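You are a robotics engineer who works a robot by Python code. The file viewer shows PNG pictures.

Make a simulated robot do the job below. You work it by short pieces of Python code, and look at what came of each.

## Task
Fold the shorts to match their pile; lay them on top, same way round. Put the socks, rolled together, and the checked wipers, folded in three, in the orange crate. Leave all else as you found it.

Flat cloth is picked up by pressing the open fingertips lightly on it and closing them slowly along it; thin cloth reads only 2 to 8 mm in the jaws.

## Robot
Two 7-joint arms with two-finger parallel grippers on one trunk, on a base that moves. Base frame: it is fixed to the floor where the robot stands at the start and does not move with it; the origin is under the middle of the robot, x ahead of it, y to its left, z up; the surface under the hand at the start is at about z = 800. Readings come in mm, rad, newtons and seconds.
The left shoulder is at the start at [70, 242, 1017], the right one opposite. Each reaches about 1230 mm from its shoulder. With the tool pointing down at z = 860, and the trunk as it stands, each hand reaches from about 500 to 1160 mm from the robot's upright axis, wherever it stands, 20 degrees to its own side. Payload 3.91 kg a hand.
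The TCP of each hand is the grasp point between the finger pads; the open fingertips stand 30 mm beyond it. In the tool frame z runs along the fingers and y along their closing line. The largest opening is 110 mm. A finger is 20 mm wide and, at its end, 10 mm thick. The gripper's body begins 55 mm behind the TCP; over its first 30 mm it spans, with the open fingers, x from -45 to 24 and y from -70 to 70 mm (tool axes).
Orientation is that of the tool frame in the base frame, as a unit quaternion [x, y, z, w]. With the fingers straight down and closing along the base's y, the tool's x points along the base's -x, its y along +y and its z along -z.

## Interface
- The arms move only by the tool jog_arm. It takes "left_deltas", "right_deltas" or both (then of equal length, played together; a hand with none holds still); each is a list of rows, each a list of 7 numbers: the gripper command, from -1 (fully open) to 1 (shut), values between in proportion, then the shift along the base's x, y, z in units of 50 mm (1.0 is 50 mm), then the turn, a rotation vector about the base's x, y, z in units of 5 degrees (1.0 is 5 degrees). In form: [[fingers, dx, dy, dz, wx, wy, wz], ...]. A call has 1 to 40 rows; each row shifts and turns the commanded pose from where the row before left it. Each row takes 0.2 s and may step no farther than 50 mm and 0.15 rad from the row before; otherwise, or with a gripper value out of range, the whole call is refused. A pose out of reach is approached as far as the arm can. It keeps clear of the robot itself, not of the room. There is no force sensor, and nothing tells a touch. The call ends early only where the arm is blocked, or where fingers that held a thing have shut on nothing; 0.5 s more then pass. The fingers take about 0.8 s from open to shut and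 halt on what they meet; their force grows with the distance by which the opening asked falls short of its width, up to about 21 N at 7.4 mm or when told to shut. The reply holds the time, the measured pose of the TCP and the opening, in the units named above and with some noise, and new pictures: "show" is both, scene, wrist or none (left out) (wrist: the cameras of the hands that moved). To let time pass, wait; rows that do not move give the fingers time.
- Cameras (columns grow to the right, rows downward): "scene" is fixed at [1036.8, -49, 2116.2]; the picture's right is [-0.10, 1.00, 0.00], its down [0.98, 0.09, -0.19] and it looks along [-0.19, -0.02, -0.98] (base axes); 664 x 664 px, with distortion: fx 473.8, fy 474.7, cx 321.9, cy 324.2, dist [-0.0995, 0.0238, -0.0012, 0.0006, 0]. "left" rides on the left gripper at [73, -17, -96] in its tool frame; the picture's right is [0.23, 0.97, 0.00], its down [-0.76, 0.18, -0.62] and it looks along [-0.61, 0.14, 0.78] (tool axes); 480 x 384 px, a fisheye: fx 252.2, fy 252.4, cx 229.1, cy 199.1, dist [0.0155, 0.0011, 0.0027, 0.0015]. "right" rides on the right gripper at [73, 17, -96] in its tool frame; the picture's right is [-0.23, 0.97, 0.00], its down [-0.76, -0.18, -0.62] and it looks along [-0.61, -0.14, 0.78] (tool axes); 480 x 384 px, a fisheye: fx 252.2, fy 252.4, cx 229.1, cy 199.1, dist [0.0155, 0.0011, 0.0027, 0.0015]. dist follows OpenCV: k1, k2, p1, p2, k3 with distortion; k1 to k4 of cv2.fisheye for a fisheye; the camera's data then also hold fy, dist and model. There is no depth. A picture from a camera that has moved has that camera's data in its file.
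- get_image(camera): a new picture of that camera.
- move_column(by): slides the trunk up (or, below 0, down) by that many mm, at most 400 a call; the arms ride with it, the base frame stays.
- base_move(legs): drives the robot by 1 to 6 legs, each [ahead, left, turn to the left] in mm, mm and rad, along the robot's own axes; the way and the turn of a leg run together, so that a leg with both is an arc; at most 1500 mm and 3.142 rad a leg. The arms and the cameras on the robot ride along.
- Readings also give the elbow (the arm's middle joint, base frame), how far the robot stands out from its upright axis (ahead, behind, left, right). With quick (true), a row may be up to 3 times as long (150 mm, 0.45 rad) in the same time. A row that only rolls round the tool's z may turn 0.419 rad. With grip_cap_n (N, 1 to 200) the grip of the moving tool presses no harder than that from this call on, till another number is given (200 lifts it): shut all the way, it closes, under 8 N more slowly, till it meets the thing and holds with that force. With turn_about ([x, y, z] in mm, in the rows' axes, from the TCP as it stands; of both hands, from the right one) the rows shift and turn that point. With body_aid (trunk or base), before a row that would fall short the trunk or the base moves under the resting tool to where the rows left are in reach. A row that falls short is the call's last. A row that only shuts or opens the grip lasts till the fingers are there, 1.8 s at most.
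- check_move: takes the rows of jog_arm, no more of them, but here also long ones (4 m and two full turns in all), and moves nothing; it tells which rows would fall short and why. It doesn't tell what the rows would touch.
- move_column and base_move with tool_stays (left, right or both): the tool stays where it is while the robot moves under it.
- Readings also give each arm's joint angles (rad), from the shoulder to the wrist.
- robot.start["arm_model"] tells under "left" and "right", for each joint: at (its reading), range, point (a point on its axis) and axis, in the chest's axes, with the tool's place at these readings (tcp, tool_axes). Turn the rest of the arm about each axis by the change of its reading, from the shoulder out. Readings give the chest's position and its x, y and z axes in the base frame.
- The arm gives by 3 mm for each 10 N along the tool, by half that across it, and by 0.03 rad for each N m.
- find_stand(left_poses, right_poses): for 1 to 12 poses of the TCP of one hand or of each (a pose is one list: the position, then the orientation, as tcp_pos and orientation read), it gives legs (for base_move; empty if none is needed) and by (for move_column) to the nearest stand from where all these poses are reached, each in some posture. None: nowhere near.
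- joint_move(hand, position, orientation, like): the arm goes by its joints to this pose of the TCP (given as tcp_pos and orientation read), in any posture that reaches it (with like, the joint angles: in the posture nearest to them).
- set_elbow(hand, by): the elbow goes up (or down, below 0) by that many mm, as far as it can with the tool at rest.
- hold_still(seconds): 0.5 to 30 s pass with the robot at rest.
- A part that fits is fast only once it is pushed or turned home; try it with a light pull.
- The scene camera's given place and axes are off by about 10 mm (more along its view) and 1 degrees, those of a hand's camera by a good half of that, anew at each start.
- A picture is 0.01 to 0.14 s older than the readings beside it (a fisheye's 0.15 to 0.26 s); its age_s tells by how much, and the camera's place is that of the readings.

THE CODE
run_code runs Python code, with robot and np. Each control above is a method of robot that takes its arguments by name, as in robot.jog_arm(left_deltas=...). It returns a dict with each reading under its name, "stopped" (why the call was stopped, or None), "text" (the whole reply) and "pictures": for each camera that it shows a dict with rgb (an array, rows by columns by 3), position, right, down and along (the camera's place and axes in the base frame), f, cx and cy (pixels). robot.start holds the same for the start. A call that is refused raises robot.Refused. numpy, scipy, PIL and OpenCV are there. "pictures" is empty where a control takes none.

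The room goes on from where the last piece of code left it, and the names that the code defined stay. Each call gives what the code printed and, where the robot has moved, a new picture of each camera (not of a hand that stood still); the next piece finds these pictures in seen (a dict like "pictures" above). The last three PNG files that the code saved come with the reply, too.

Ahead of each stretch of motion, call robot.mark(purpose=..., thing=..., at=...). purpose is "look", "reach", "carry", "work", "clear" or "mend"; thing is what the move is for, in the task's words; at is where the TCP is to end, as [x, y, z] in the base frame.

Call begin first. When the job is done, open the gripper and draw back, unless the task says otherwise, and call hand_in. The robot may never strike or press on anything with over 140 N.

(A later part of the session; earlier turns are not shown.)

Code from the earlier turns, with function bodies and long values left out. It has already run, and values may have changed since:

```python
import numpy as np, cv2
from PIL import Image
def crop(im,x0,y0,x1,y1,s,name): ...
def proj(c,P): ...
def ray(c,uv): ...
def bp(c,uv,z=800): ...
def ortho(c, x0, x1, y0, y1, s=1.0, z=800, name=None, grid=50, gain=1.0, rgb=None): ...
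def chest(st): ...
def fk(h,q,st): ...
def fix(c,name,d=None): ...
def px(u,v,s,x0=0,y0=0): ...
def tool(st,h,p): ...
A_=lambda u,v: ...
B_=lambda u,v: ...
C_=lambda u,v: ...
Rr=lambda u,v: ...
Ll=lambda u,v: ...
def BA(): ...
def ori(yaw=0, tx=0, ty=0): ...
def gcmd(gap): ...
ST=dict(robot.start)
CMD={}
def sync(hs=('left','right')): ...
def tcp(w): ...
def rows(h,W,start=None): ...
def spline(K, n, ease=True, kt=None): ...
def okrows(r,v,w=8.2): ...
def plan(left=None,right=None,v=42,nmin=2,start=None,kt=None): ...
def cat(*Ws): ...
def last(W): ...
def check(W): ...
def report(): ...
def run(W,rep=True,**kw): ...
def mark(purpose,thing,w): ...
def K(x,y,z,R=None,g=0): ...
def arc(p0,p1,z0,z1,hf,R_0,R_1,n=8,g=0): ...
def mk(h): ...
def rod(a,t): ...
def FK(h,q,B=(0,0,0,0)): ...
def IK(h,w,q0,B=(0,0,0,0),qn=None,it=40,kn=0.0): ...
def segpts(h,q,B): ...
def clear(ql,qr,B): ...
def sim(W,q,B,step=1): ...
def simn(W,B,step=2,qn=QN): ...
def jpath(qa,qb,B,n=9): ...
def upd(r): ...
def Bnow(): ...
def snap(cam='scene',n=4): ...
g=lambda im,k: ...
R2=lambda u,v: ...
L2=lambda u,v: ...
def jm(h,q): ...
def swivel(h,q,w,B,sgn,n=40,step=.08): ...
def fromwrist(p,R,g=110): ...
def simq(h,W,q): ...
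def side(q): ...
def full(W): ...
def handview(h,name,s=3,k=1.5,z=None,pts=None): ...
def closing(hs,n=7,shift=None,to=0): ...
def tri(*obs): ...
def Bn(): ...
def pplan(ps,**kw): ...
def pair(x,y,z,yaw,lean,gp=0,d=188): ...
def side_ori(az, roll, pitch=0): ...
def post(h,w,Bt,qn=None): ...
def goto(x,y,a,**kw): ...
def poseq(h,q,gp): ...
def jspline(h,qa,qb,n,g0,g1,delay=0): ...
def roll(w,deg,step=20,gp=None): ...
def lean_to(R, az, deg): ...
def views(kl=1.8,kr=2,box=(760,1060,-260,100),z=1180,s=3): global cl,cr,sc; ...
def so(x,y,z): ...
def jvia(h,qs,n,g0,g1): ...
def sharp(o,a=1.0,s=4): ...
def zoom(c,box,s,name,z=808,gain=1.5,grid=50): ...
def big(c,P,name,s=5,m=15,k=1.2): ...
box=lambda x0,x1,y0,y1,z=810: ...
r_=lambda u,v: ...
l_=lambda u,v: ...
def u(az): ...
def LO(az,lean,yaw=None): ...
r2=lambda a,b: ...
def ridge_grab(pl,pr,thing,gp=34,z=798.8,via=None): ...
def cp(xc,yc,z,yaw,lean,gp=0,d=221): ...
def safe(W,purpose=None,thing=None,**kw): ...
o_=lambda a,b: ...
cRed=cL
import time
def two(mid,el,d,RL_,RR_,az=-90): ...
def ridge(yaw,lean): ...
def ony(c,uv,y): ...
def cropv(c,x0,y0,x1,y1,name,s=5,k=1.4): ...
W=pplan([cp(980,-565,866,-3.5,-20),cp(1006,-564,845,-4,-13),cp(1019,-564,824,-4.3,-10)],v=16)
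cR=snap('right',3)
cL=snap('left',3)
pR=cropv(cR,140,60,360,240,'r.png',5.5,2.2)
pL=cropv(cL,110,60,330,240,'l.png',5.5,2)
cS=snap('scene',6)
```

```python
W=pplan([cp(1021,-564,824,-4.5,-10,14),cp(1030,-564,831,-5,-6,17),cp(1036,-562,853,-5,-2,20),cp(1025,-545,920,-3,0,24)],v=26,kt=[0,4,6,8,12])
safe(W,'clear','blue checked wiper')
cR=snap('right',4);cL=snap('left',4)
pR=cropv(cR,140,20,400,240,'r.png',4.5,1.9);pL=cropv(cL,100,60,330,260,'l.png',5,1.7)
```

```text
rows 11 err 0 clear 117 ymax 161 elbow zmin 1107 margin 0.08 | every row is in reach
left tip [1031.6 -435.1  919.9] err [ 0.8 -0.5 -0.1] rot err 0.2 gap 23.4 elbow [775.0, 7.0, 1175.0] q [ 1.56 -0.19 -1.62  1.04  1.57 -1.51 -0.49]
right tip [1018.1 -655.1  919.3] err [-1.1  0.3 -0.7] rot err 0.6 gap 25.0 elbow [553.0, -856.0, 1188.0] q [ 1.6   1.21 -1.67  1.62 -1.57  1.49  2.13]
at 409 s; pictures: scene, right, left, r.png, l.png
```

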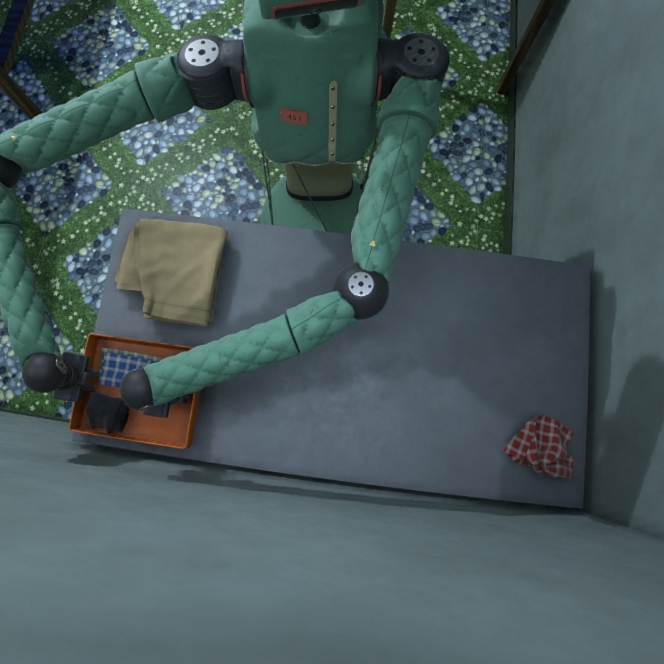

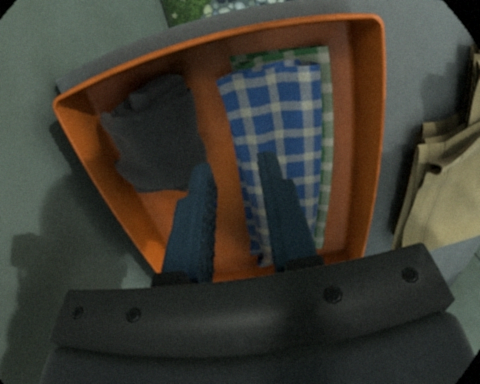

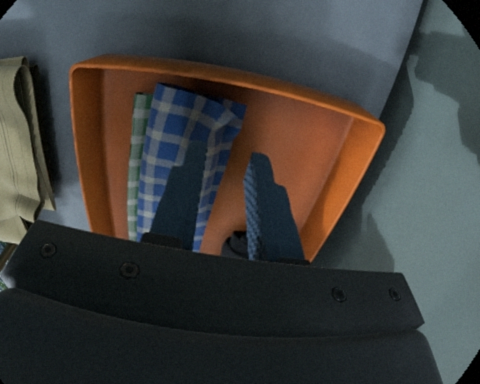

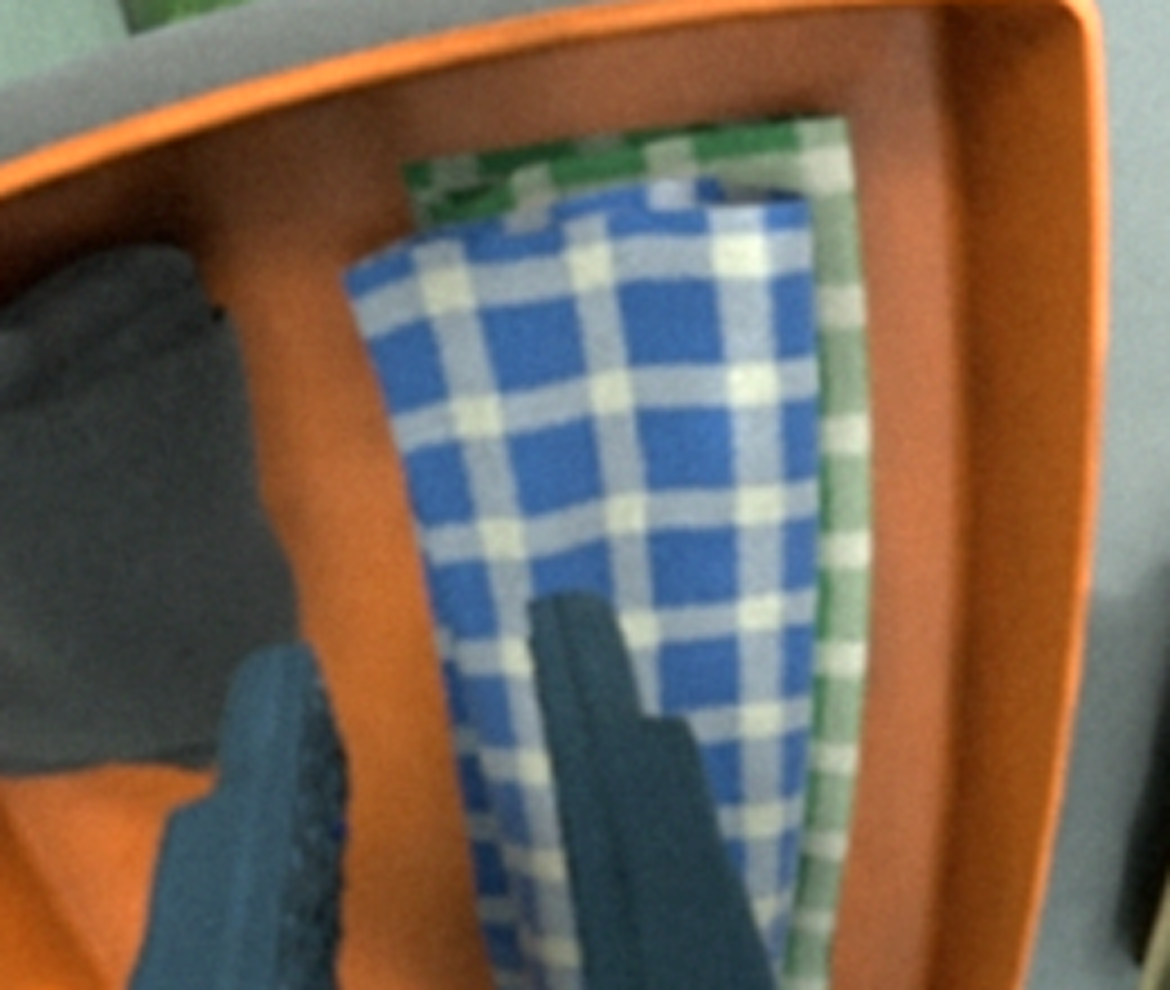

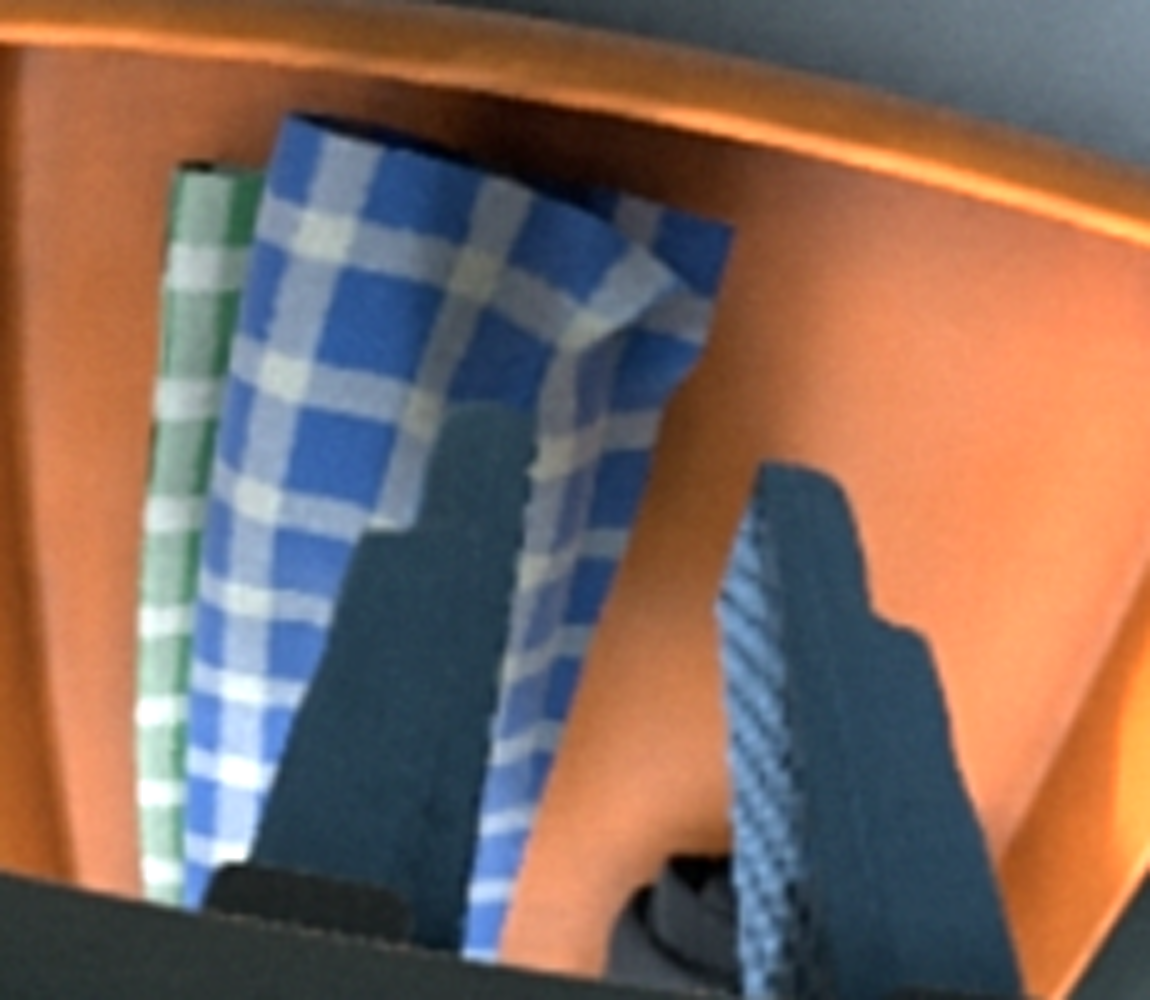

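```python
W=plan(left=[K(1015,-150,950,ori(-75),26),K(1010,350,935,ori(-35),27),K(1030,590,880,ori(-15),27)],right=[K(1015,-520,945,ori(-271),26),K(1010,-380,955,lean_to(ori(-270),90,20),28),K(1005,-290,955,lean_to(ori(-270),90,40),30)],v=48)
safe(W,'reach','red checked wiper')
cL=snap('left',4);cS=snap('scene',6);cR=snap('right',2)
ortho(cS,880,1180,-740,-390,3,z=818,name='o.png',gain=1.4,grid=25)
pL=big(cL,box(997,1164,442,648),'l.png',s=4,m=10,k=1.5)
```

```text
rows 25 err 0 clear 123 ymax 673 elbow zmin 1136 margin 0.22 | every row is in reach
left tip [1030.9  590.   880.2] err [0.9 0.  0.2] rot err 0.2 gap 26.2 elbow [524.0, 560.0, 1168.0] q [ 1.53  1.   -1.66  1.11  1.61 -1.44 -0.24]
right tip [1003.6 -289.9  954.8] err [-1.4  0.1 -0.2] rot err 0.4 gap 27.8 elbow [642.0, -790.0, 1140.0] q [ 1.42  1.   -1.47  1.78 -1.15  1.04  2.29]
l.png s 4 x0,y0 46 66
at 415 s; pictures: scene, right, left, o.png, l.png
```

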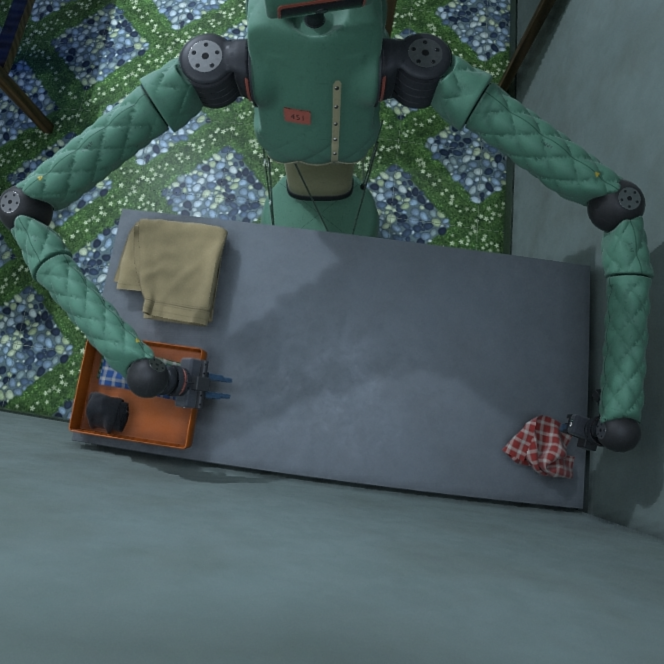

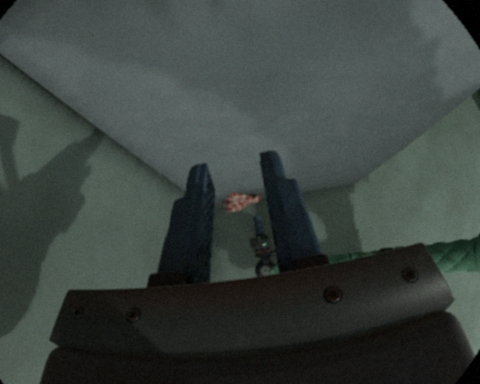

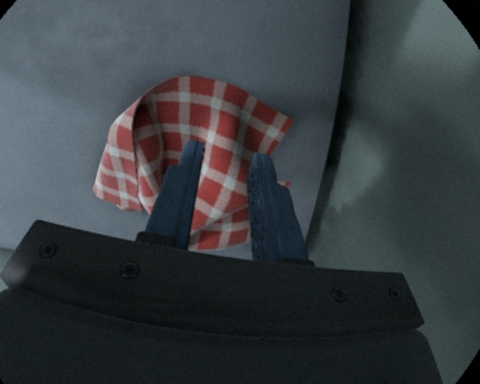

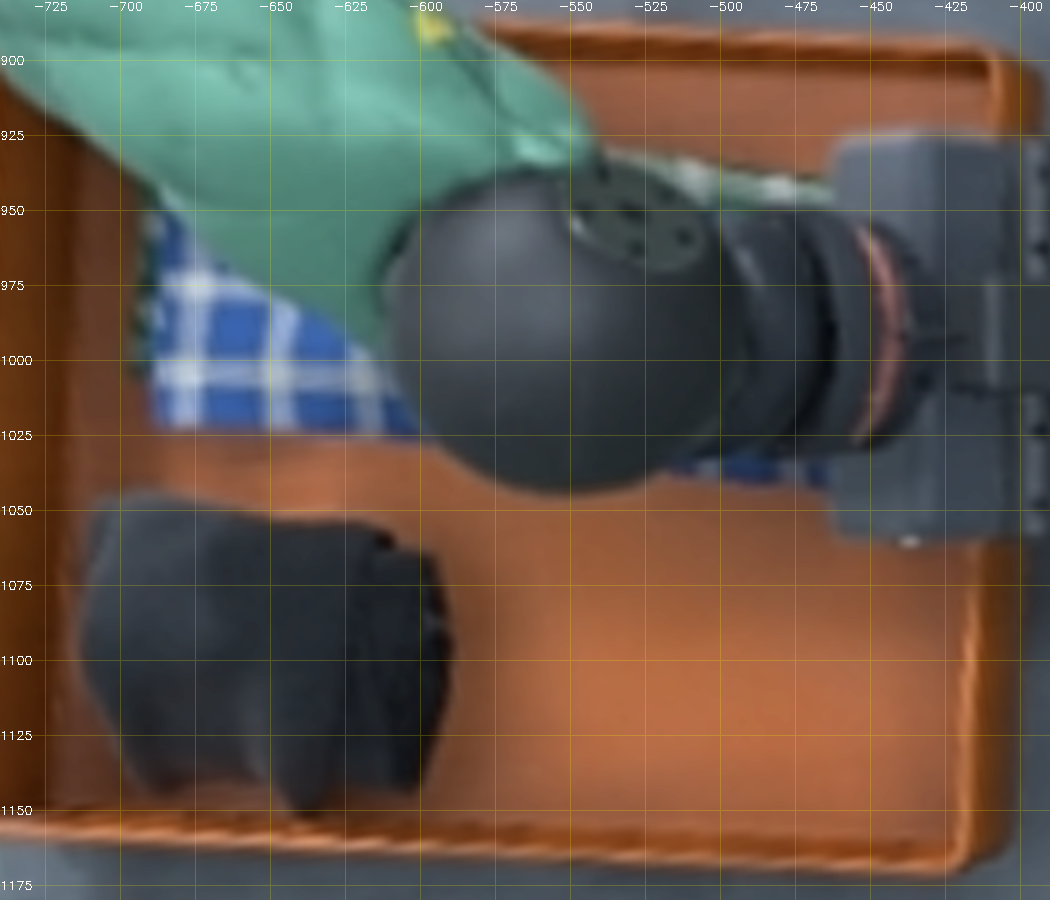

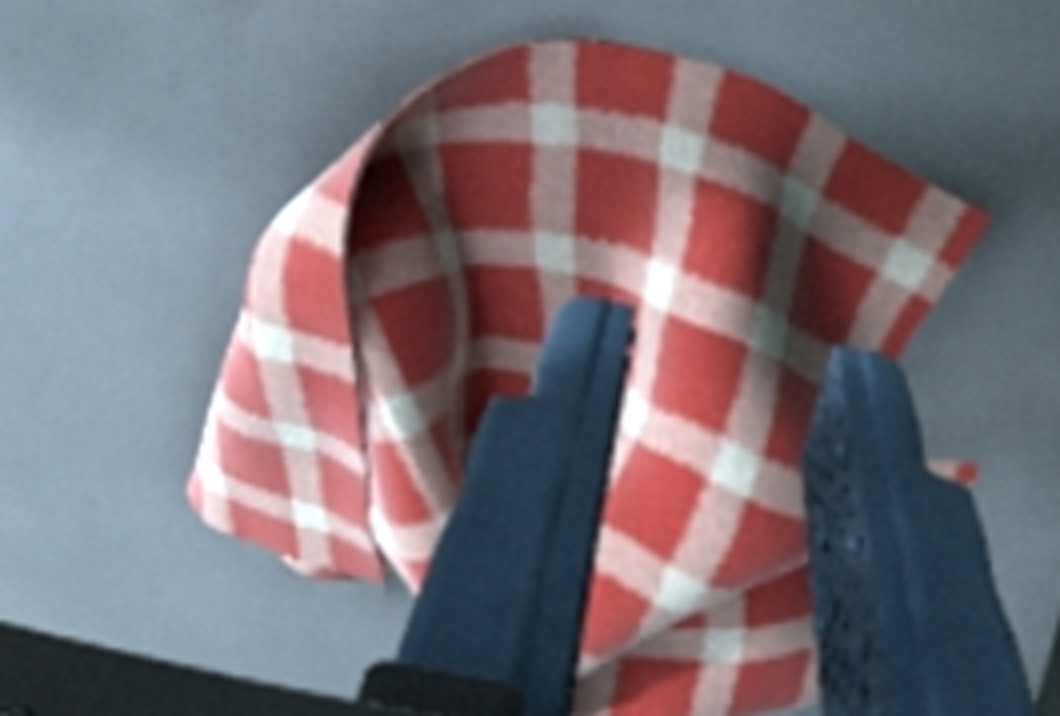

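```python
e_=lambda a,b:(cRed,px(a,b,6,265,45))
print(tri(l_(990,213),e_(1110,452)),tri(l_(905,263),e_(1030,482)),tri(l_(682,150),e_(935,283)),tri(l_(660,283),e_(882,425)))
for a in[(990,213),(905,263),(895,355),(845,135)]: print(a,bp(cL,px(*a,*pL),801).round(1))
```

```text
(array([1035.3,  645.5,  802.3]), [0.3, 0.3]) (array([1047.3,  627.8,  801.6]), [0.3, 0.3]) (array([1019.5,  581.8,  804.9]), [0.4, 0.4]) (array([1045.6,  576. ,  811.9]), [0.3, 0.3])
(990, 213) [[1035.5  645.8  801. ]]
(905, 263) [[1047.2  627.8  801. ]]
(895, 355) [[1069.9  626.6  801. ]]
(845, 135) [[1018.2  614.5  801. ]]
at 415 s; pictures: none, as the robot has not moved
```

```python
P1=np.array([1035.5,645.6,0])+14*u(-74)+[-1,0,0];R1=ori(16)
W=plan(left=[K(P1[0]-2,P1[1]-5,838,ori(10),26),K(P1[0],P1[1],806,R1,26)],v=24);W['left']+=[K(P1[0],P1[1],801.5,R1,26),K(P1[0],P1[1],798.8,R1,26)]
safe(W,'reach','red checked wiper');handview('left','l.png',2.5,1.7,z=801)
```

```text
rows 9 err 0 clear 361 ymax 715 elbow zmin 1129 margin 0.57 | every row is in reach
left tip [1040.   631.7  801.5] err [ 1.6 -0.4  2.7] rot err 0.3 gap 26.2 elbow [550.0, 539.0, 1133.0] q [ 1.42  0.94 -1.64  0.91  1.62 -1.36  0.17]
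right tip [1003.6 -290.2  954.7] err [-1.4 -0.2 -0.3] rot err 0.4 gap 27.8 elbow [642.0, -790.0, 1141.0] q [ 1.42  1.   -1.47  1.78 -1.15  1.04  2.29]
at 417 s; pictures: scene, left, l.png
```

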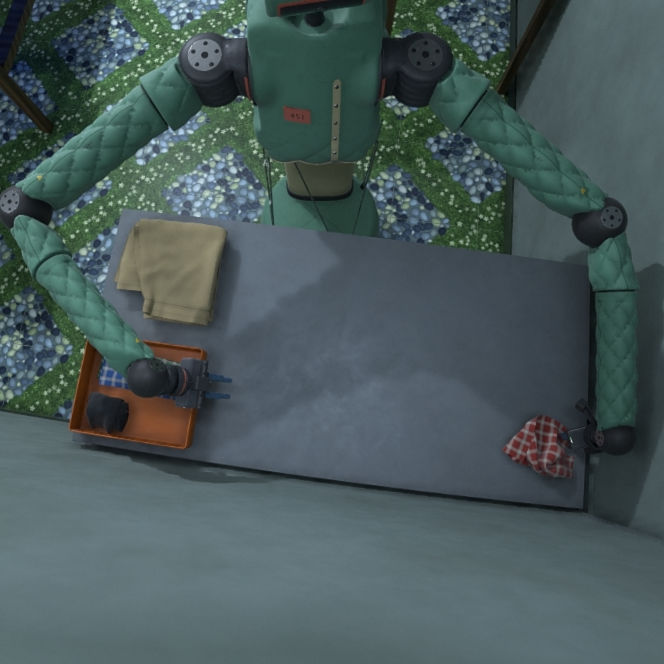

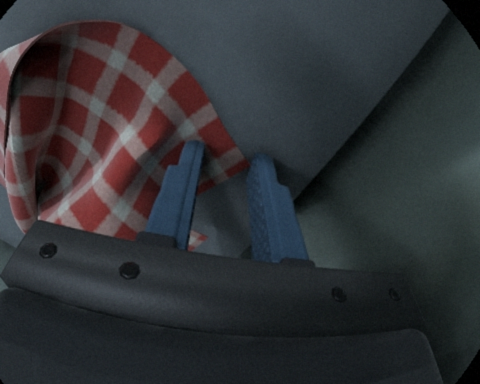

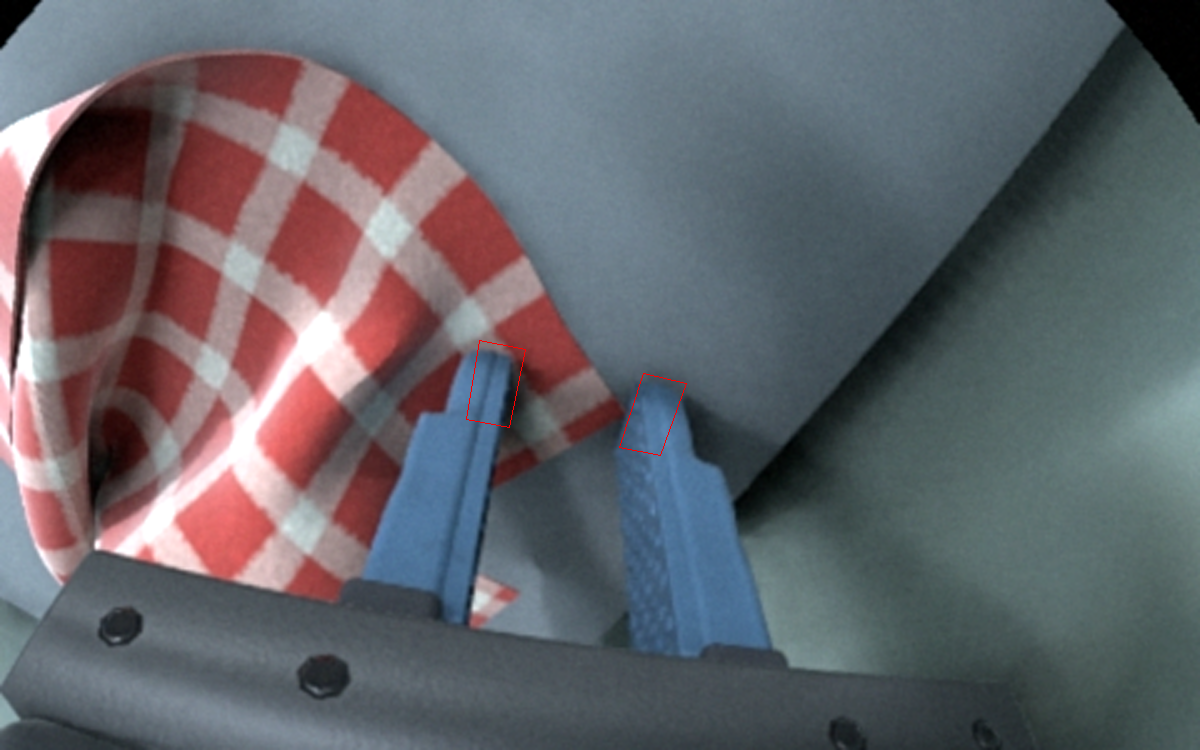

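```python
mark('work','red checked wiper',CMD['left'])
run(closing(['left'],6))
if ST['left_finger_gap']>1.4:
    W=plan(left=[K(1038,620,860,ori(16),0),K(1028,500,1060,ori(14),0),K(1015,260,1160,ori(10),0),K(1005,0,1168,ori(5),0)],right=[K(1004,-280,953,lean_to(ori(-270),90,42),30),K(1003,-265,950,lean_to(ori(-270),90,45),30),K(1002,-245,945,lean_to(ori(-270),90,49),30),K(1000,-220,940,lean_to(ori(-270),90,53),30)],v=38,kt=[0,1,4.5,9,13.5])
    safe(W,'carry','red checked wiper');time.sleep(3.5)
    cR=snap('right',2);cL=snap('left',2)
    pR=cropv(cR,100,60,360,280,'r.png',4.5,2.0);pL=cropv(cL,120,0,340,200,'l.png',5,1.6)
```

```text
left tip [1040.   631.4  801.5] err [ 1.6 -0.7  2.7] rot err 0.4 gap 2.2 elbow [547.0, 541.0, 1133.0] q [ 1.42  0.94 -1.64  0.92  1.61 -1.35  0.18]
right tip [1003.9 -290.2  954.4] err [-1.1 -0.2 -0.6] rot err 0.4 gap 27.8 elbow [642.0, -789.0, 1141.0] q [ 1.42  1.   -1.47  1.78 -1.15  1.04  2.29]
rows 29 err 0 clear 281 ymax 715 elbow zmin 1096 margin 0.23 | every row is in reach
left tip [1005.7    0.7 1167.2] err [ 0.7  0.7 -0.8] rot err 0.4 gap 2.2 elbow [684.0, 386.0, 1308.0] q [ 1.82  0.55 -1.53  1.58  1.78 -1.73  1.06]
right tip [ 998.6 -219.8  939.4] err [-1.4  0.2 -0.6] rot err 0.6 gap 27.8 elbow [656.0, -769.0, 1098.0] q [ 1.3   0.94 -1.4   1.78 -1.04  0.86  2.2 ]
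at 431 s; pictures: scene, right, left, r.png, l.png
```

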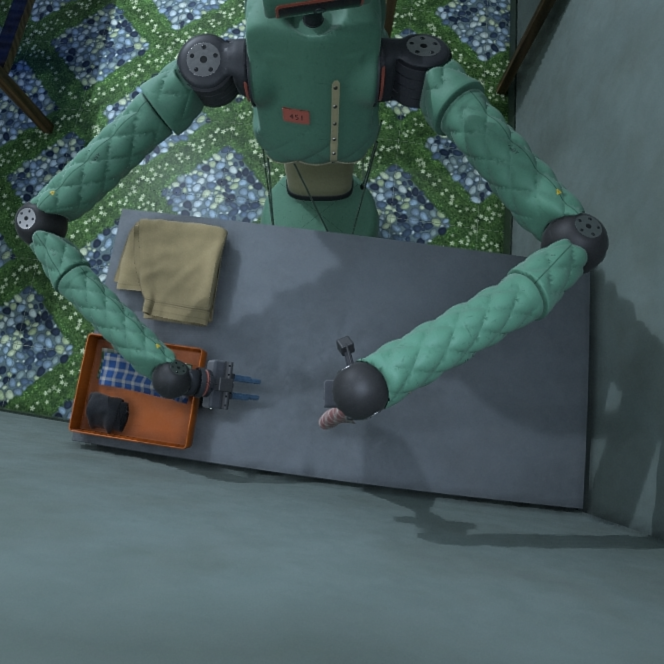

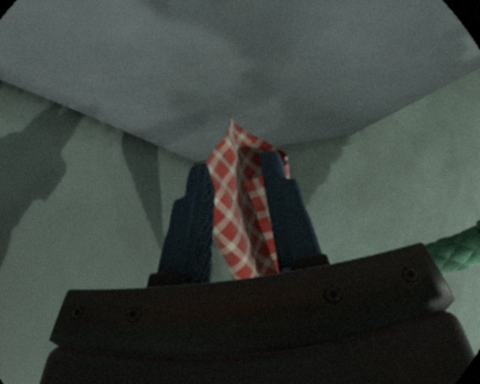

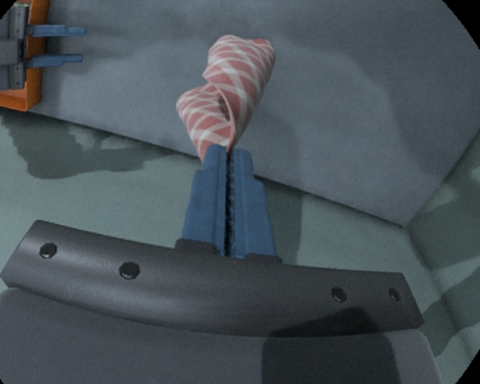

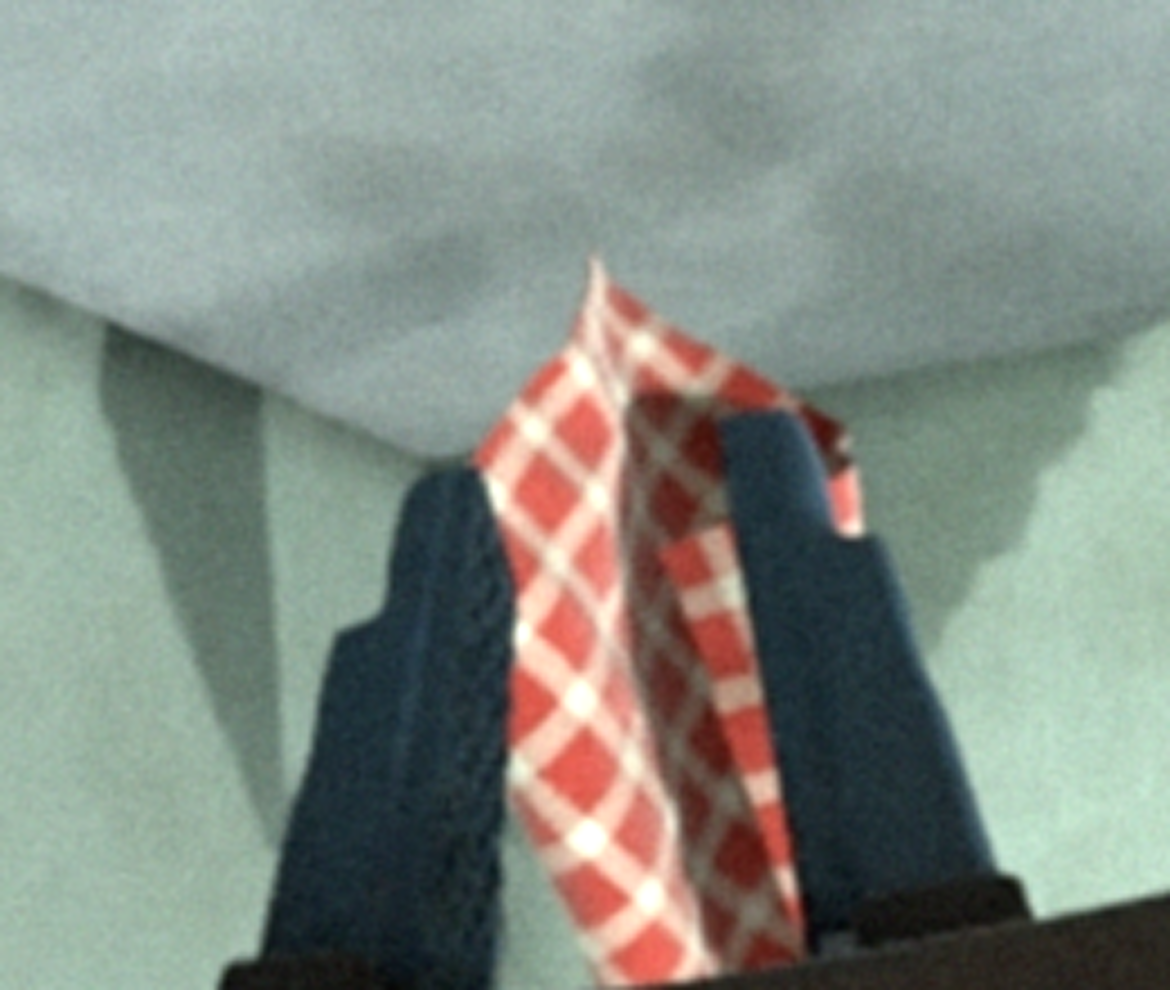

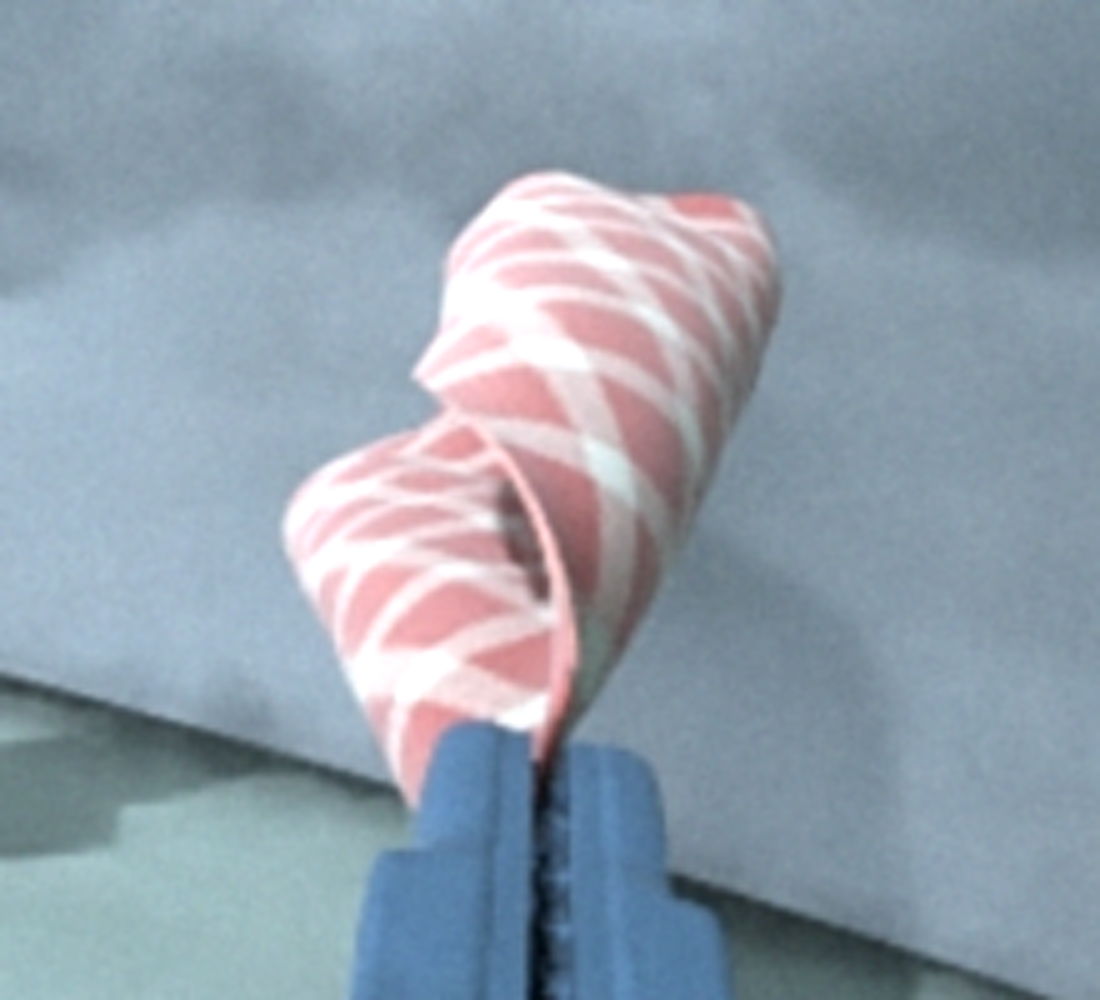

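```python
for z in(900,940,1000):
    print(z,[bp(cL,px(*a,*pL),z).round().ravel()[:2].tolist() for a in[(283,525),(350,455),(415,375),(445,270),(550,172),(740,197),(780,275),(500,450)]])
for a in [(662,552),(700,640),(745,790),(620,480),(640,720),(597,255),(480,460),(850,440)]:
    print(a,[ony(cR,px(*a,*pR),y).tolist() for y in(-50,-25,0)])
cS=snap('scene',6);ortho(cS,900,1140,-160,120,3.5,z=930,name='o.png',gain=1.4,grid=25)
ortho(cS,880,1180,-740,-390,3,z=818,name='o2.png',gain=1.4,grid=25)
cR=snap('right',6);pR=cropv(cR,200,110,310,280,'r.png',6,2.0)
```

```text
900 [[1075.0, -63.0], [1047.0, -48.0], [1017.0, -35.0], [983.0, -36.0], [946.0, -16.0], [935.0, 39.0], [953.0, 58.0], [1032.0, -4.0]]
940 [[1061.0, -59.0], [1036.0, -45.0], [1009.0, -34.0], [978.0, -34.0], [945.0, -16.0], [935.0, 32.0], [951.0, 50.0], [1023.0, -6.0]]
1000 [[1040.0, -52.0], [1019.0, -41.0], [997.0, -31.0], [972.0, -32.0], [944.0, -17.0], [936.0, 23.0], [949.0, 38.0], [1008.0, -8.0]]
(662, 552) [[1000.0, -50.0, 940.0], [1001.0, -25.0, 939.0], [1003.0, 0.0, 938.0]]
(700, 640) [[994.0, -50.0, 966.0], [995.0, -25.0, 967.0], [996.0, 0.0, 968.0]]
(745, 790) [[989.0, -50.0, 1009.0], [990.0, -25.0, 1014.0], [990.0, 0.0, 1018.0]]
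(620, 480) [[1008.0, -50.0, 918.0], [1010.0, -25.0, 916.0], [1012.0, 0.0, 913.0]]
(640, 720) [[1015.0, -50.0, 985.0], [1017.0, -25.0, 987.0], [1019.0, 0.0, 990.0]]
(597, 255) [[1002.0, -50.0, 854.0], [1003.0, -25.0, 846.0], [1005.0, 0.0, 839.0]]
(480, 460) [[1045.0, -50.0, 905.0], [1050.0, -25.0, 901.0], [1055.0, 0.0, 898.0]]
(850, 440) [[943.0, -50.0, 919.0], [940.0, -25.0, 917.0], [937.0, 0.0, 914.0]]
at 433 s; pictures: o.png, o2.png, r.png
```

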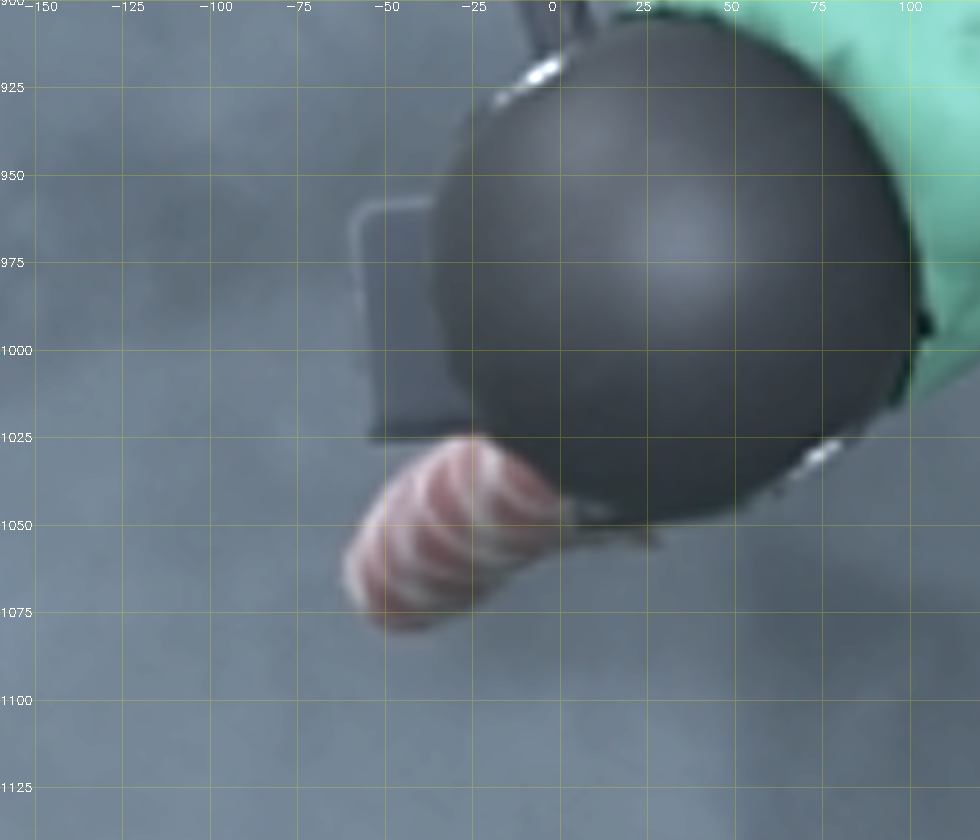

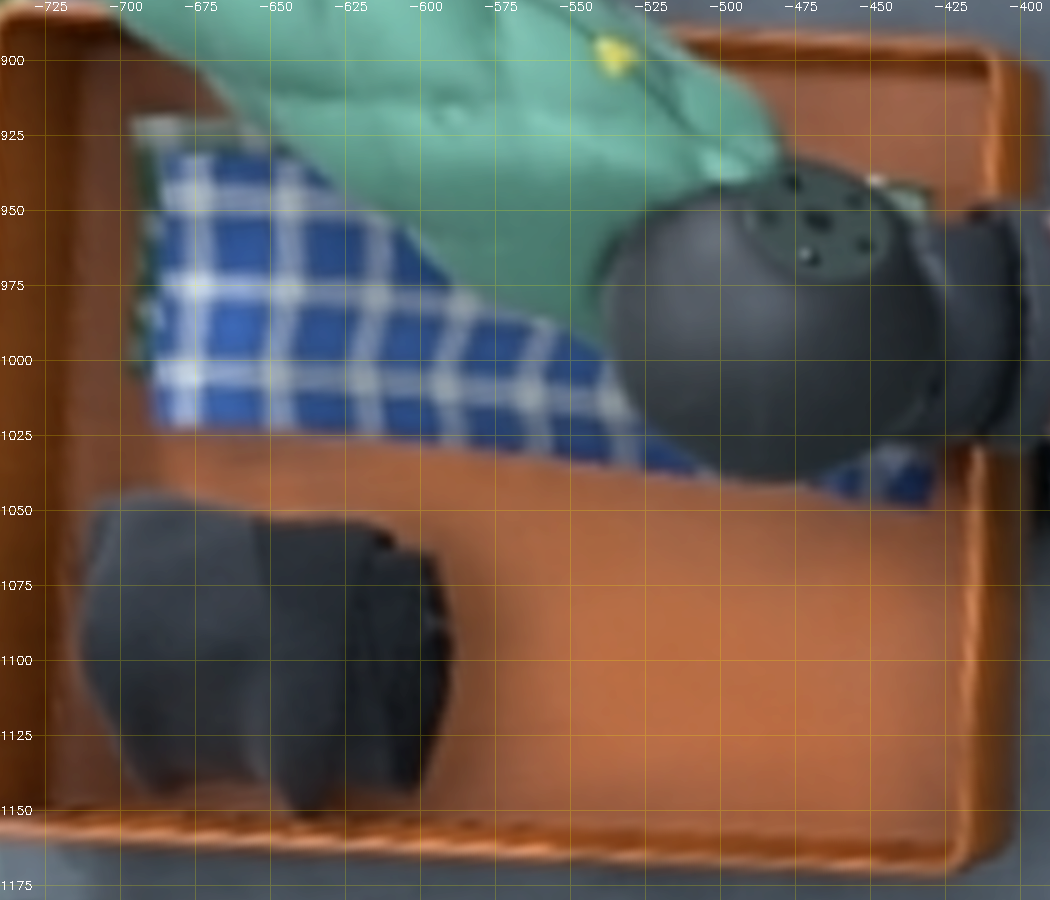

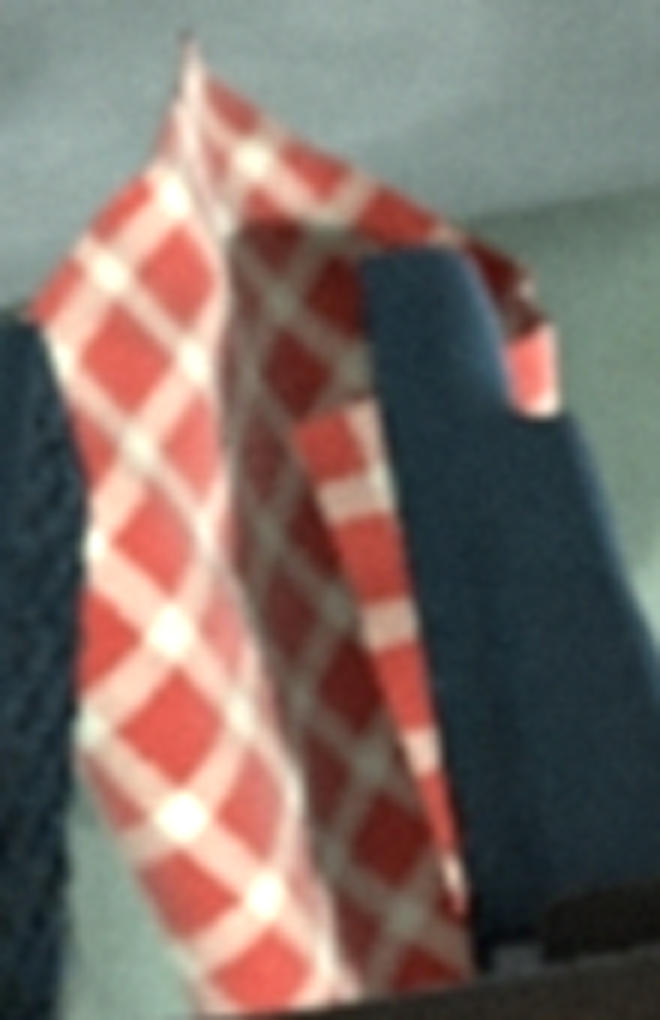

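```python
print(proj(cL,np.array([1054,28,935.])))
RRp=lean_to(ori(-250),110,55)
W=plan(left=[K(1005,0,1168,ori(-150),0)],right=[K(1010,-140,948,RRp,30)],v=20,nmin=22)
safe(W,'reach','red checked wiper');time.sleep(3.5)
cR=snap('right',3);cL=snap('left',2)
pR=cropv(cR,120,60,360,290,'r.png',4.5,2.0);pL=cropv(cL,120,0,340,200,'l.png',5,1.6)
```

```text
[235.48 115.06]
rows 22 err 0 clear 211 ymax 448 elbow zmin 1074 margin 0.19 | every row is in reach
left tip [1006.4    0.6 1167.6] err [ 1.4  0.6 -0.4] rot err 0.3 gap 2.2 elbow [695.0, 382.0, 1270.0] q [ 1.73  0.54 -1.4   1.58  1.71 -1.82 -1.63]
right tip [1008.  -140.2  947.6] err [-2.  -0.2 -0.4] rot err 0.2 gap 27.8 elbow [724.0, -682.0, 1078.0] q [ 1.29  0.73 -1.36  1.58 -0.91  1.13  1.93]
at 440 s; pictures: scene, right, left, r.png, l.png
```

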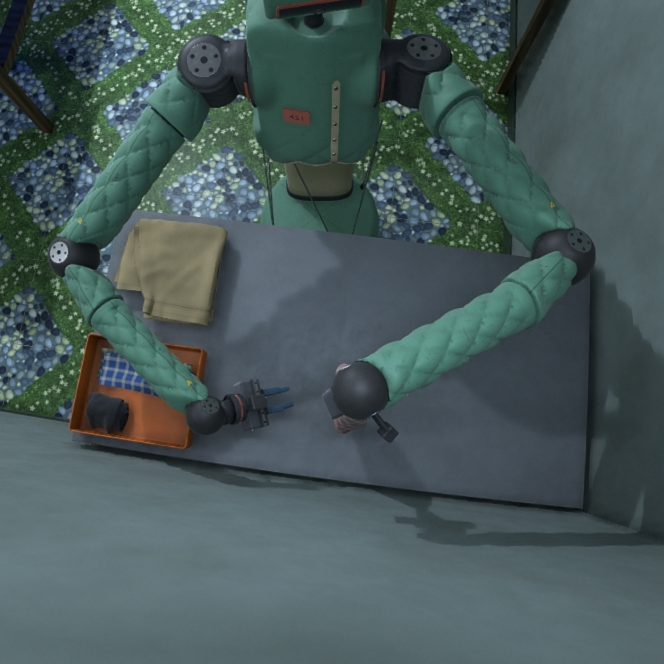

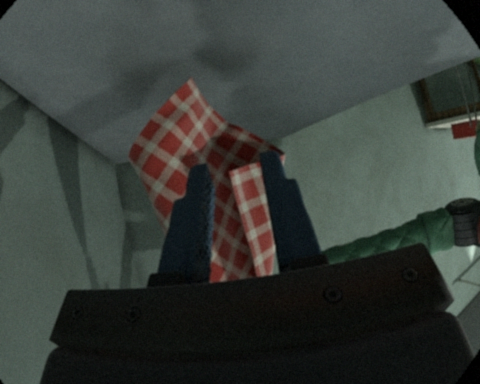

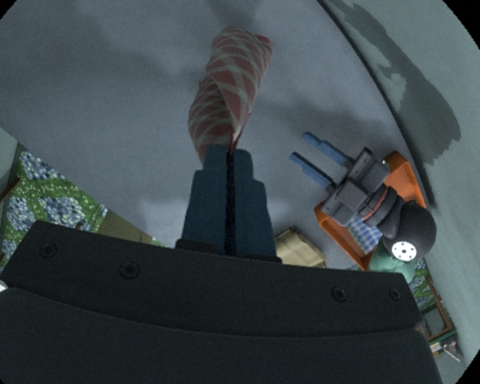

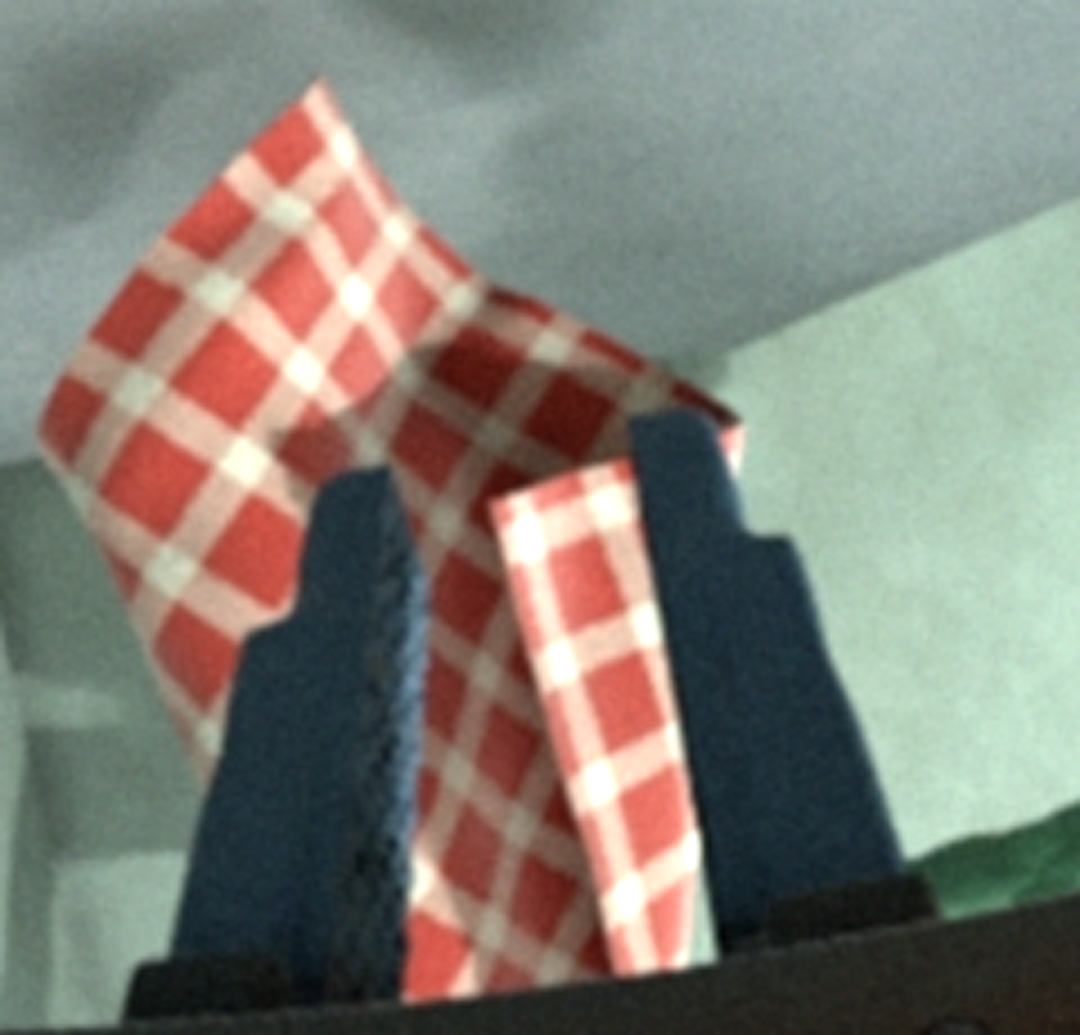

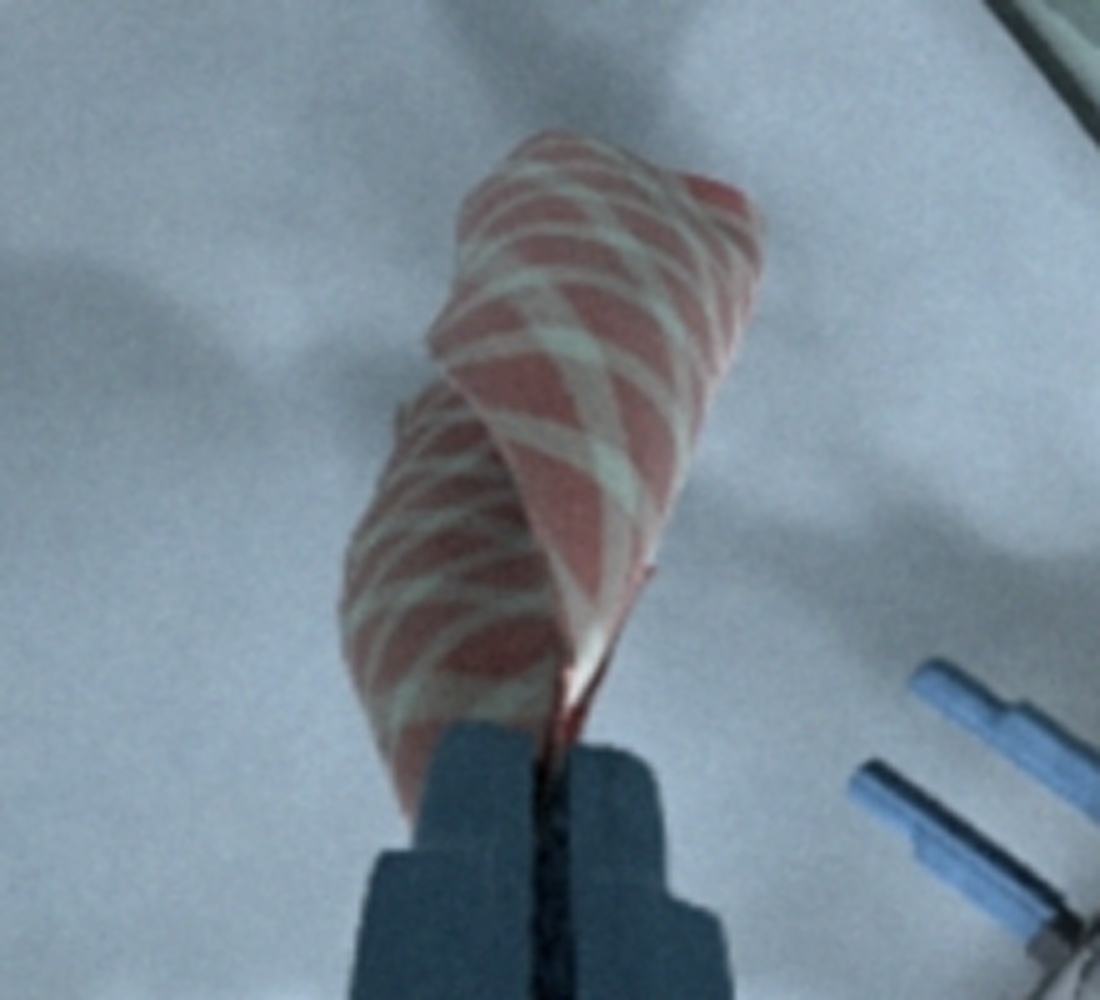

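```python
Pc=tri(r_(492,500),l_(655,568));print(Pc)
x1=ray(cR,px(525,530,*pR))[0];x2=ray(cR,px(607,497,*pR))[0];o=cR['position'];t1=np.linalg.norm(Pc[0]-o)+8;p1=o+x1*t1
ts=np.arange(t1,t1+40,.2);t2=ts[np.argmin([abs(np.linalg.norm(o+x2*t-p1)-29.3) for t in ts])];d=p1-(o+x2*t2);print(p1.round(),d.round(),np.degrees(np.arctan2(d[1],d[0])))
x3=ray(cR,px(558,662,*pR))[0];print('vertical spacing',np.linalg.norm(o+x3*t1-p1))
```

```text
(array([990.6, -56.5, 940.4]), [1.3, 1.3])
[982. -50. 948.] [ 24. -16.   5.] -32.48093749235777
vertical spacing 28.196467577607763
at 440 s; pictures: none, as the robot has not moved
```

```python
RRp=lean_to(ori(-230),130,55);T=Pc[0]+21*u(142)+[1.5,0,2]
W=plan(right=[K(*(T-50*u(130)+[0,0,4]),RRp,27),K(*T,RRp,27)],v=14)
safe(W,'reach','red checked wiper')
cR=snap('right',3);cL=snap('left',2)
pR=cropv(cR,120,60,360,290,'r.png',4.5,2.0);pL=cropv(cL,160,40,340,200,'l.png',6,1.6)
```

```text
rows 15 err 0 clear 143 ymax 446 elbow zmin 1063 margin 0.59 | every row is in reach
left tip [1005.9    2.  1167.7] err [ 0.9  2.  -0.3] rot err 0.4 gap 2.2 elbow [694.0, 383.0, 1270.0] q [ 1.73  0.54 -1.4   1.58  1.71 -1.82 -1.63]
right tip [973.8 -43.7 941.9] err [-1.8 -0.1 -0.5] rot err 0.3 gap 27.8 elbow [775.0, -581.0, 1068.0] q [ 1.31  0.52 -1.37  1.45 -0.88  1.35  1.76]
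at 444 s; pictures: scene, right, r.png, l.png
```

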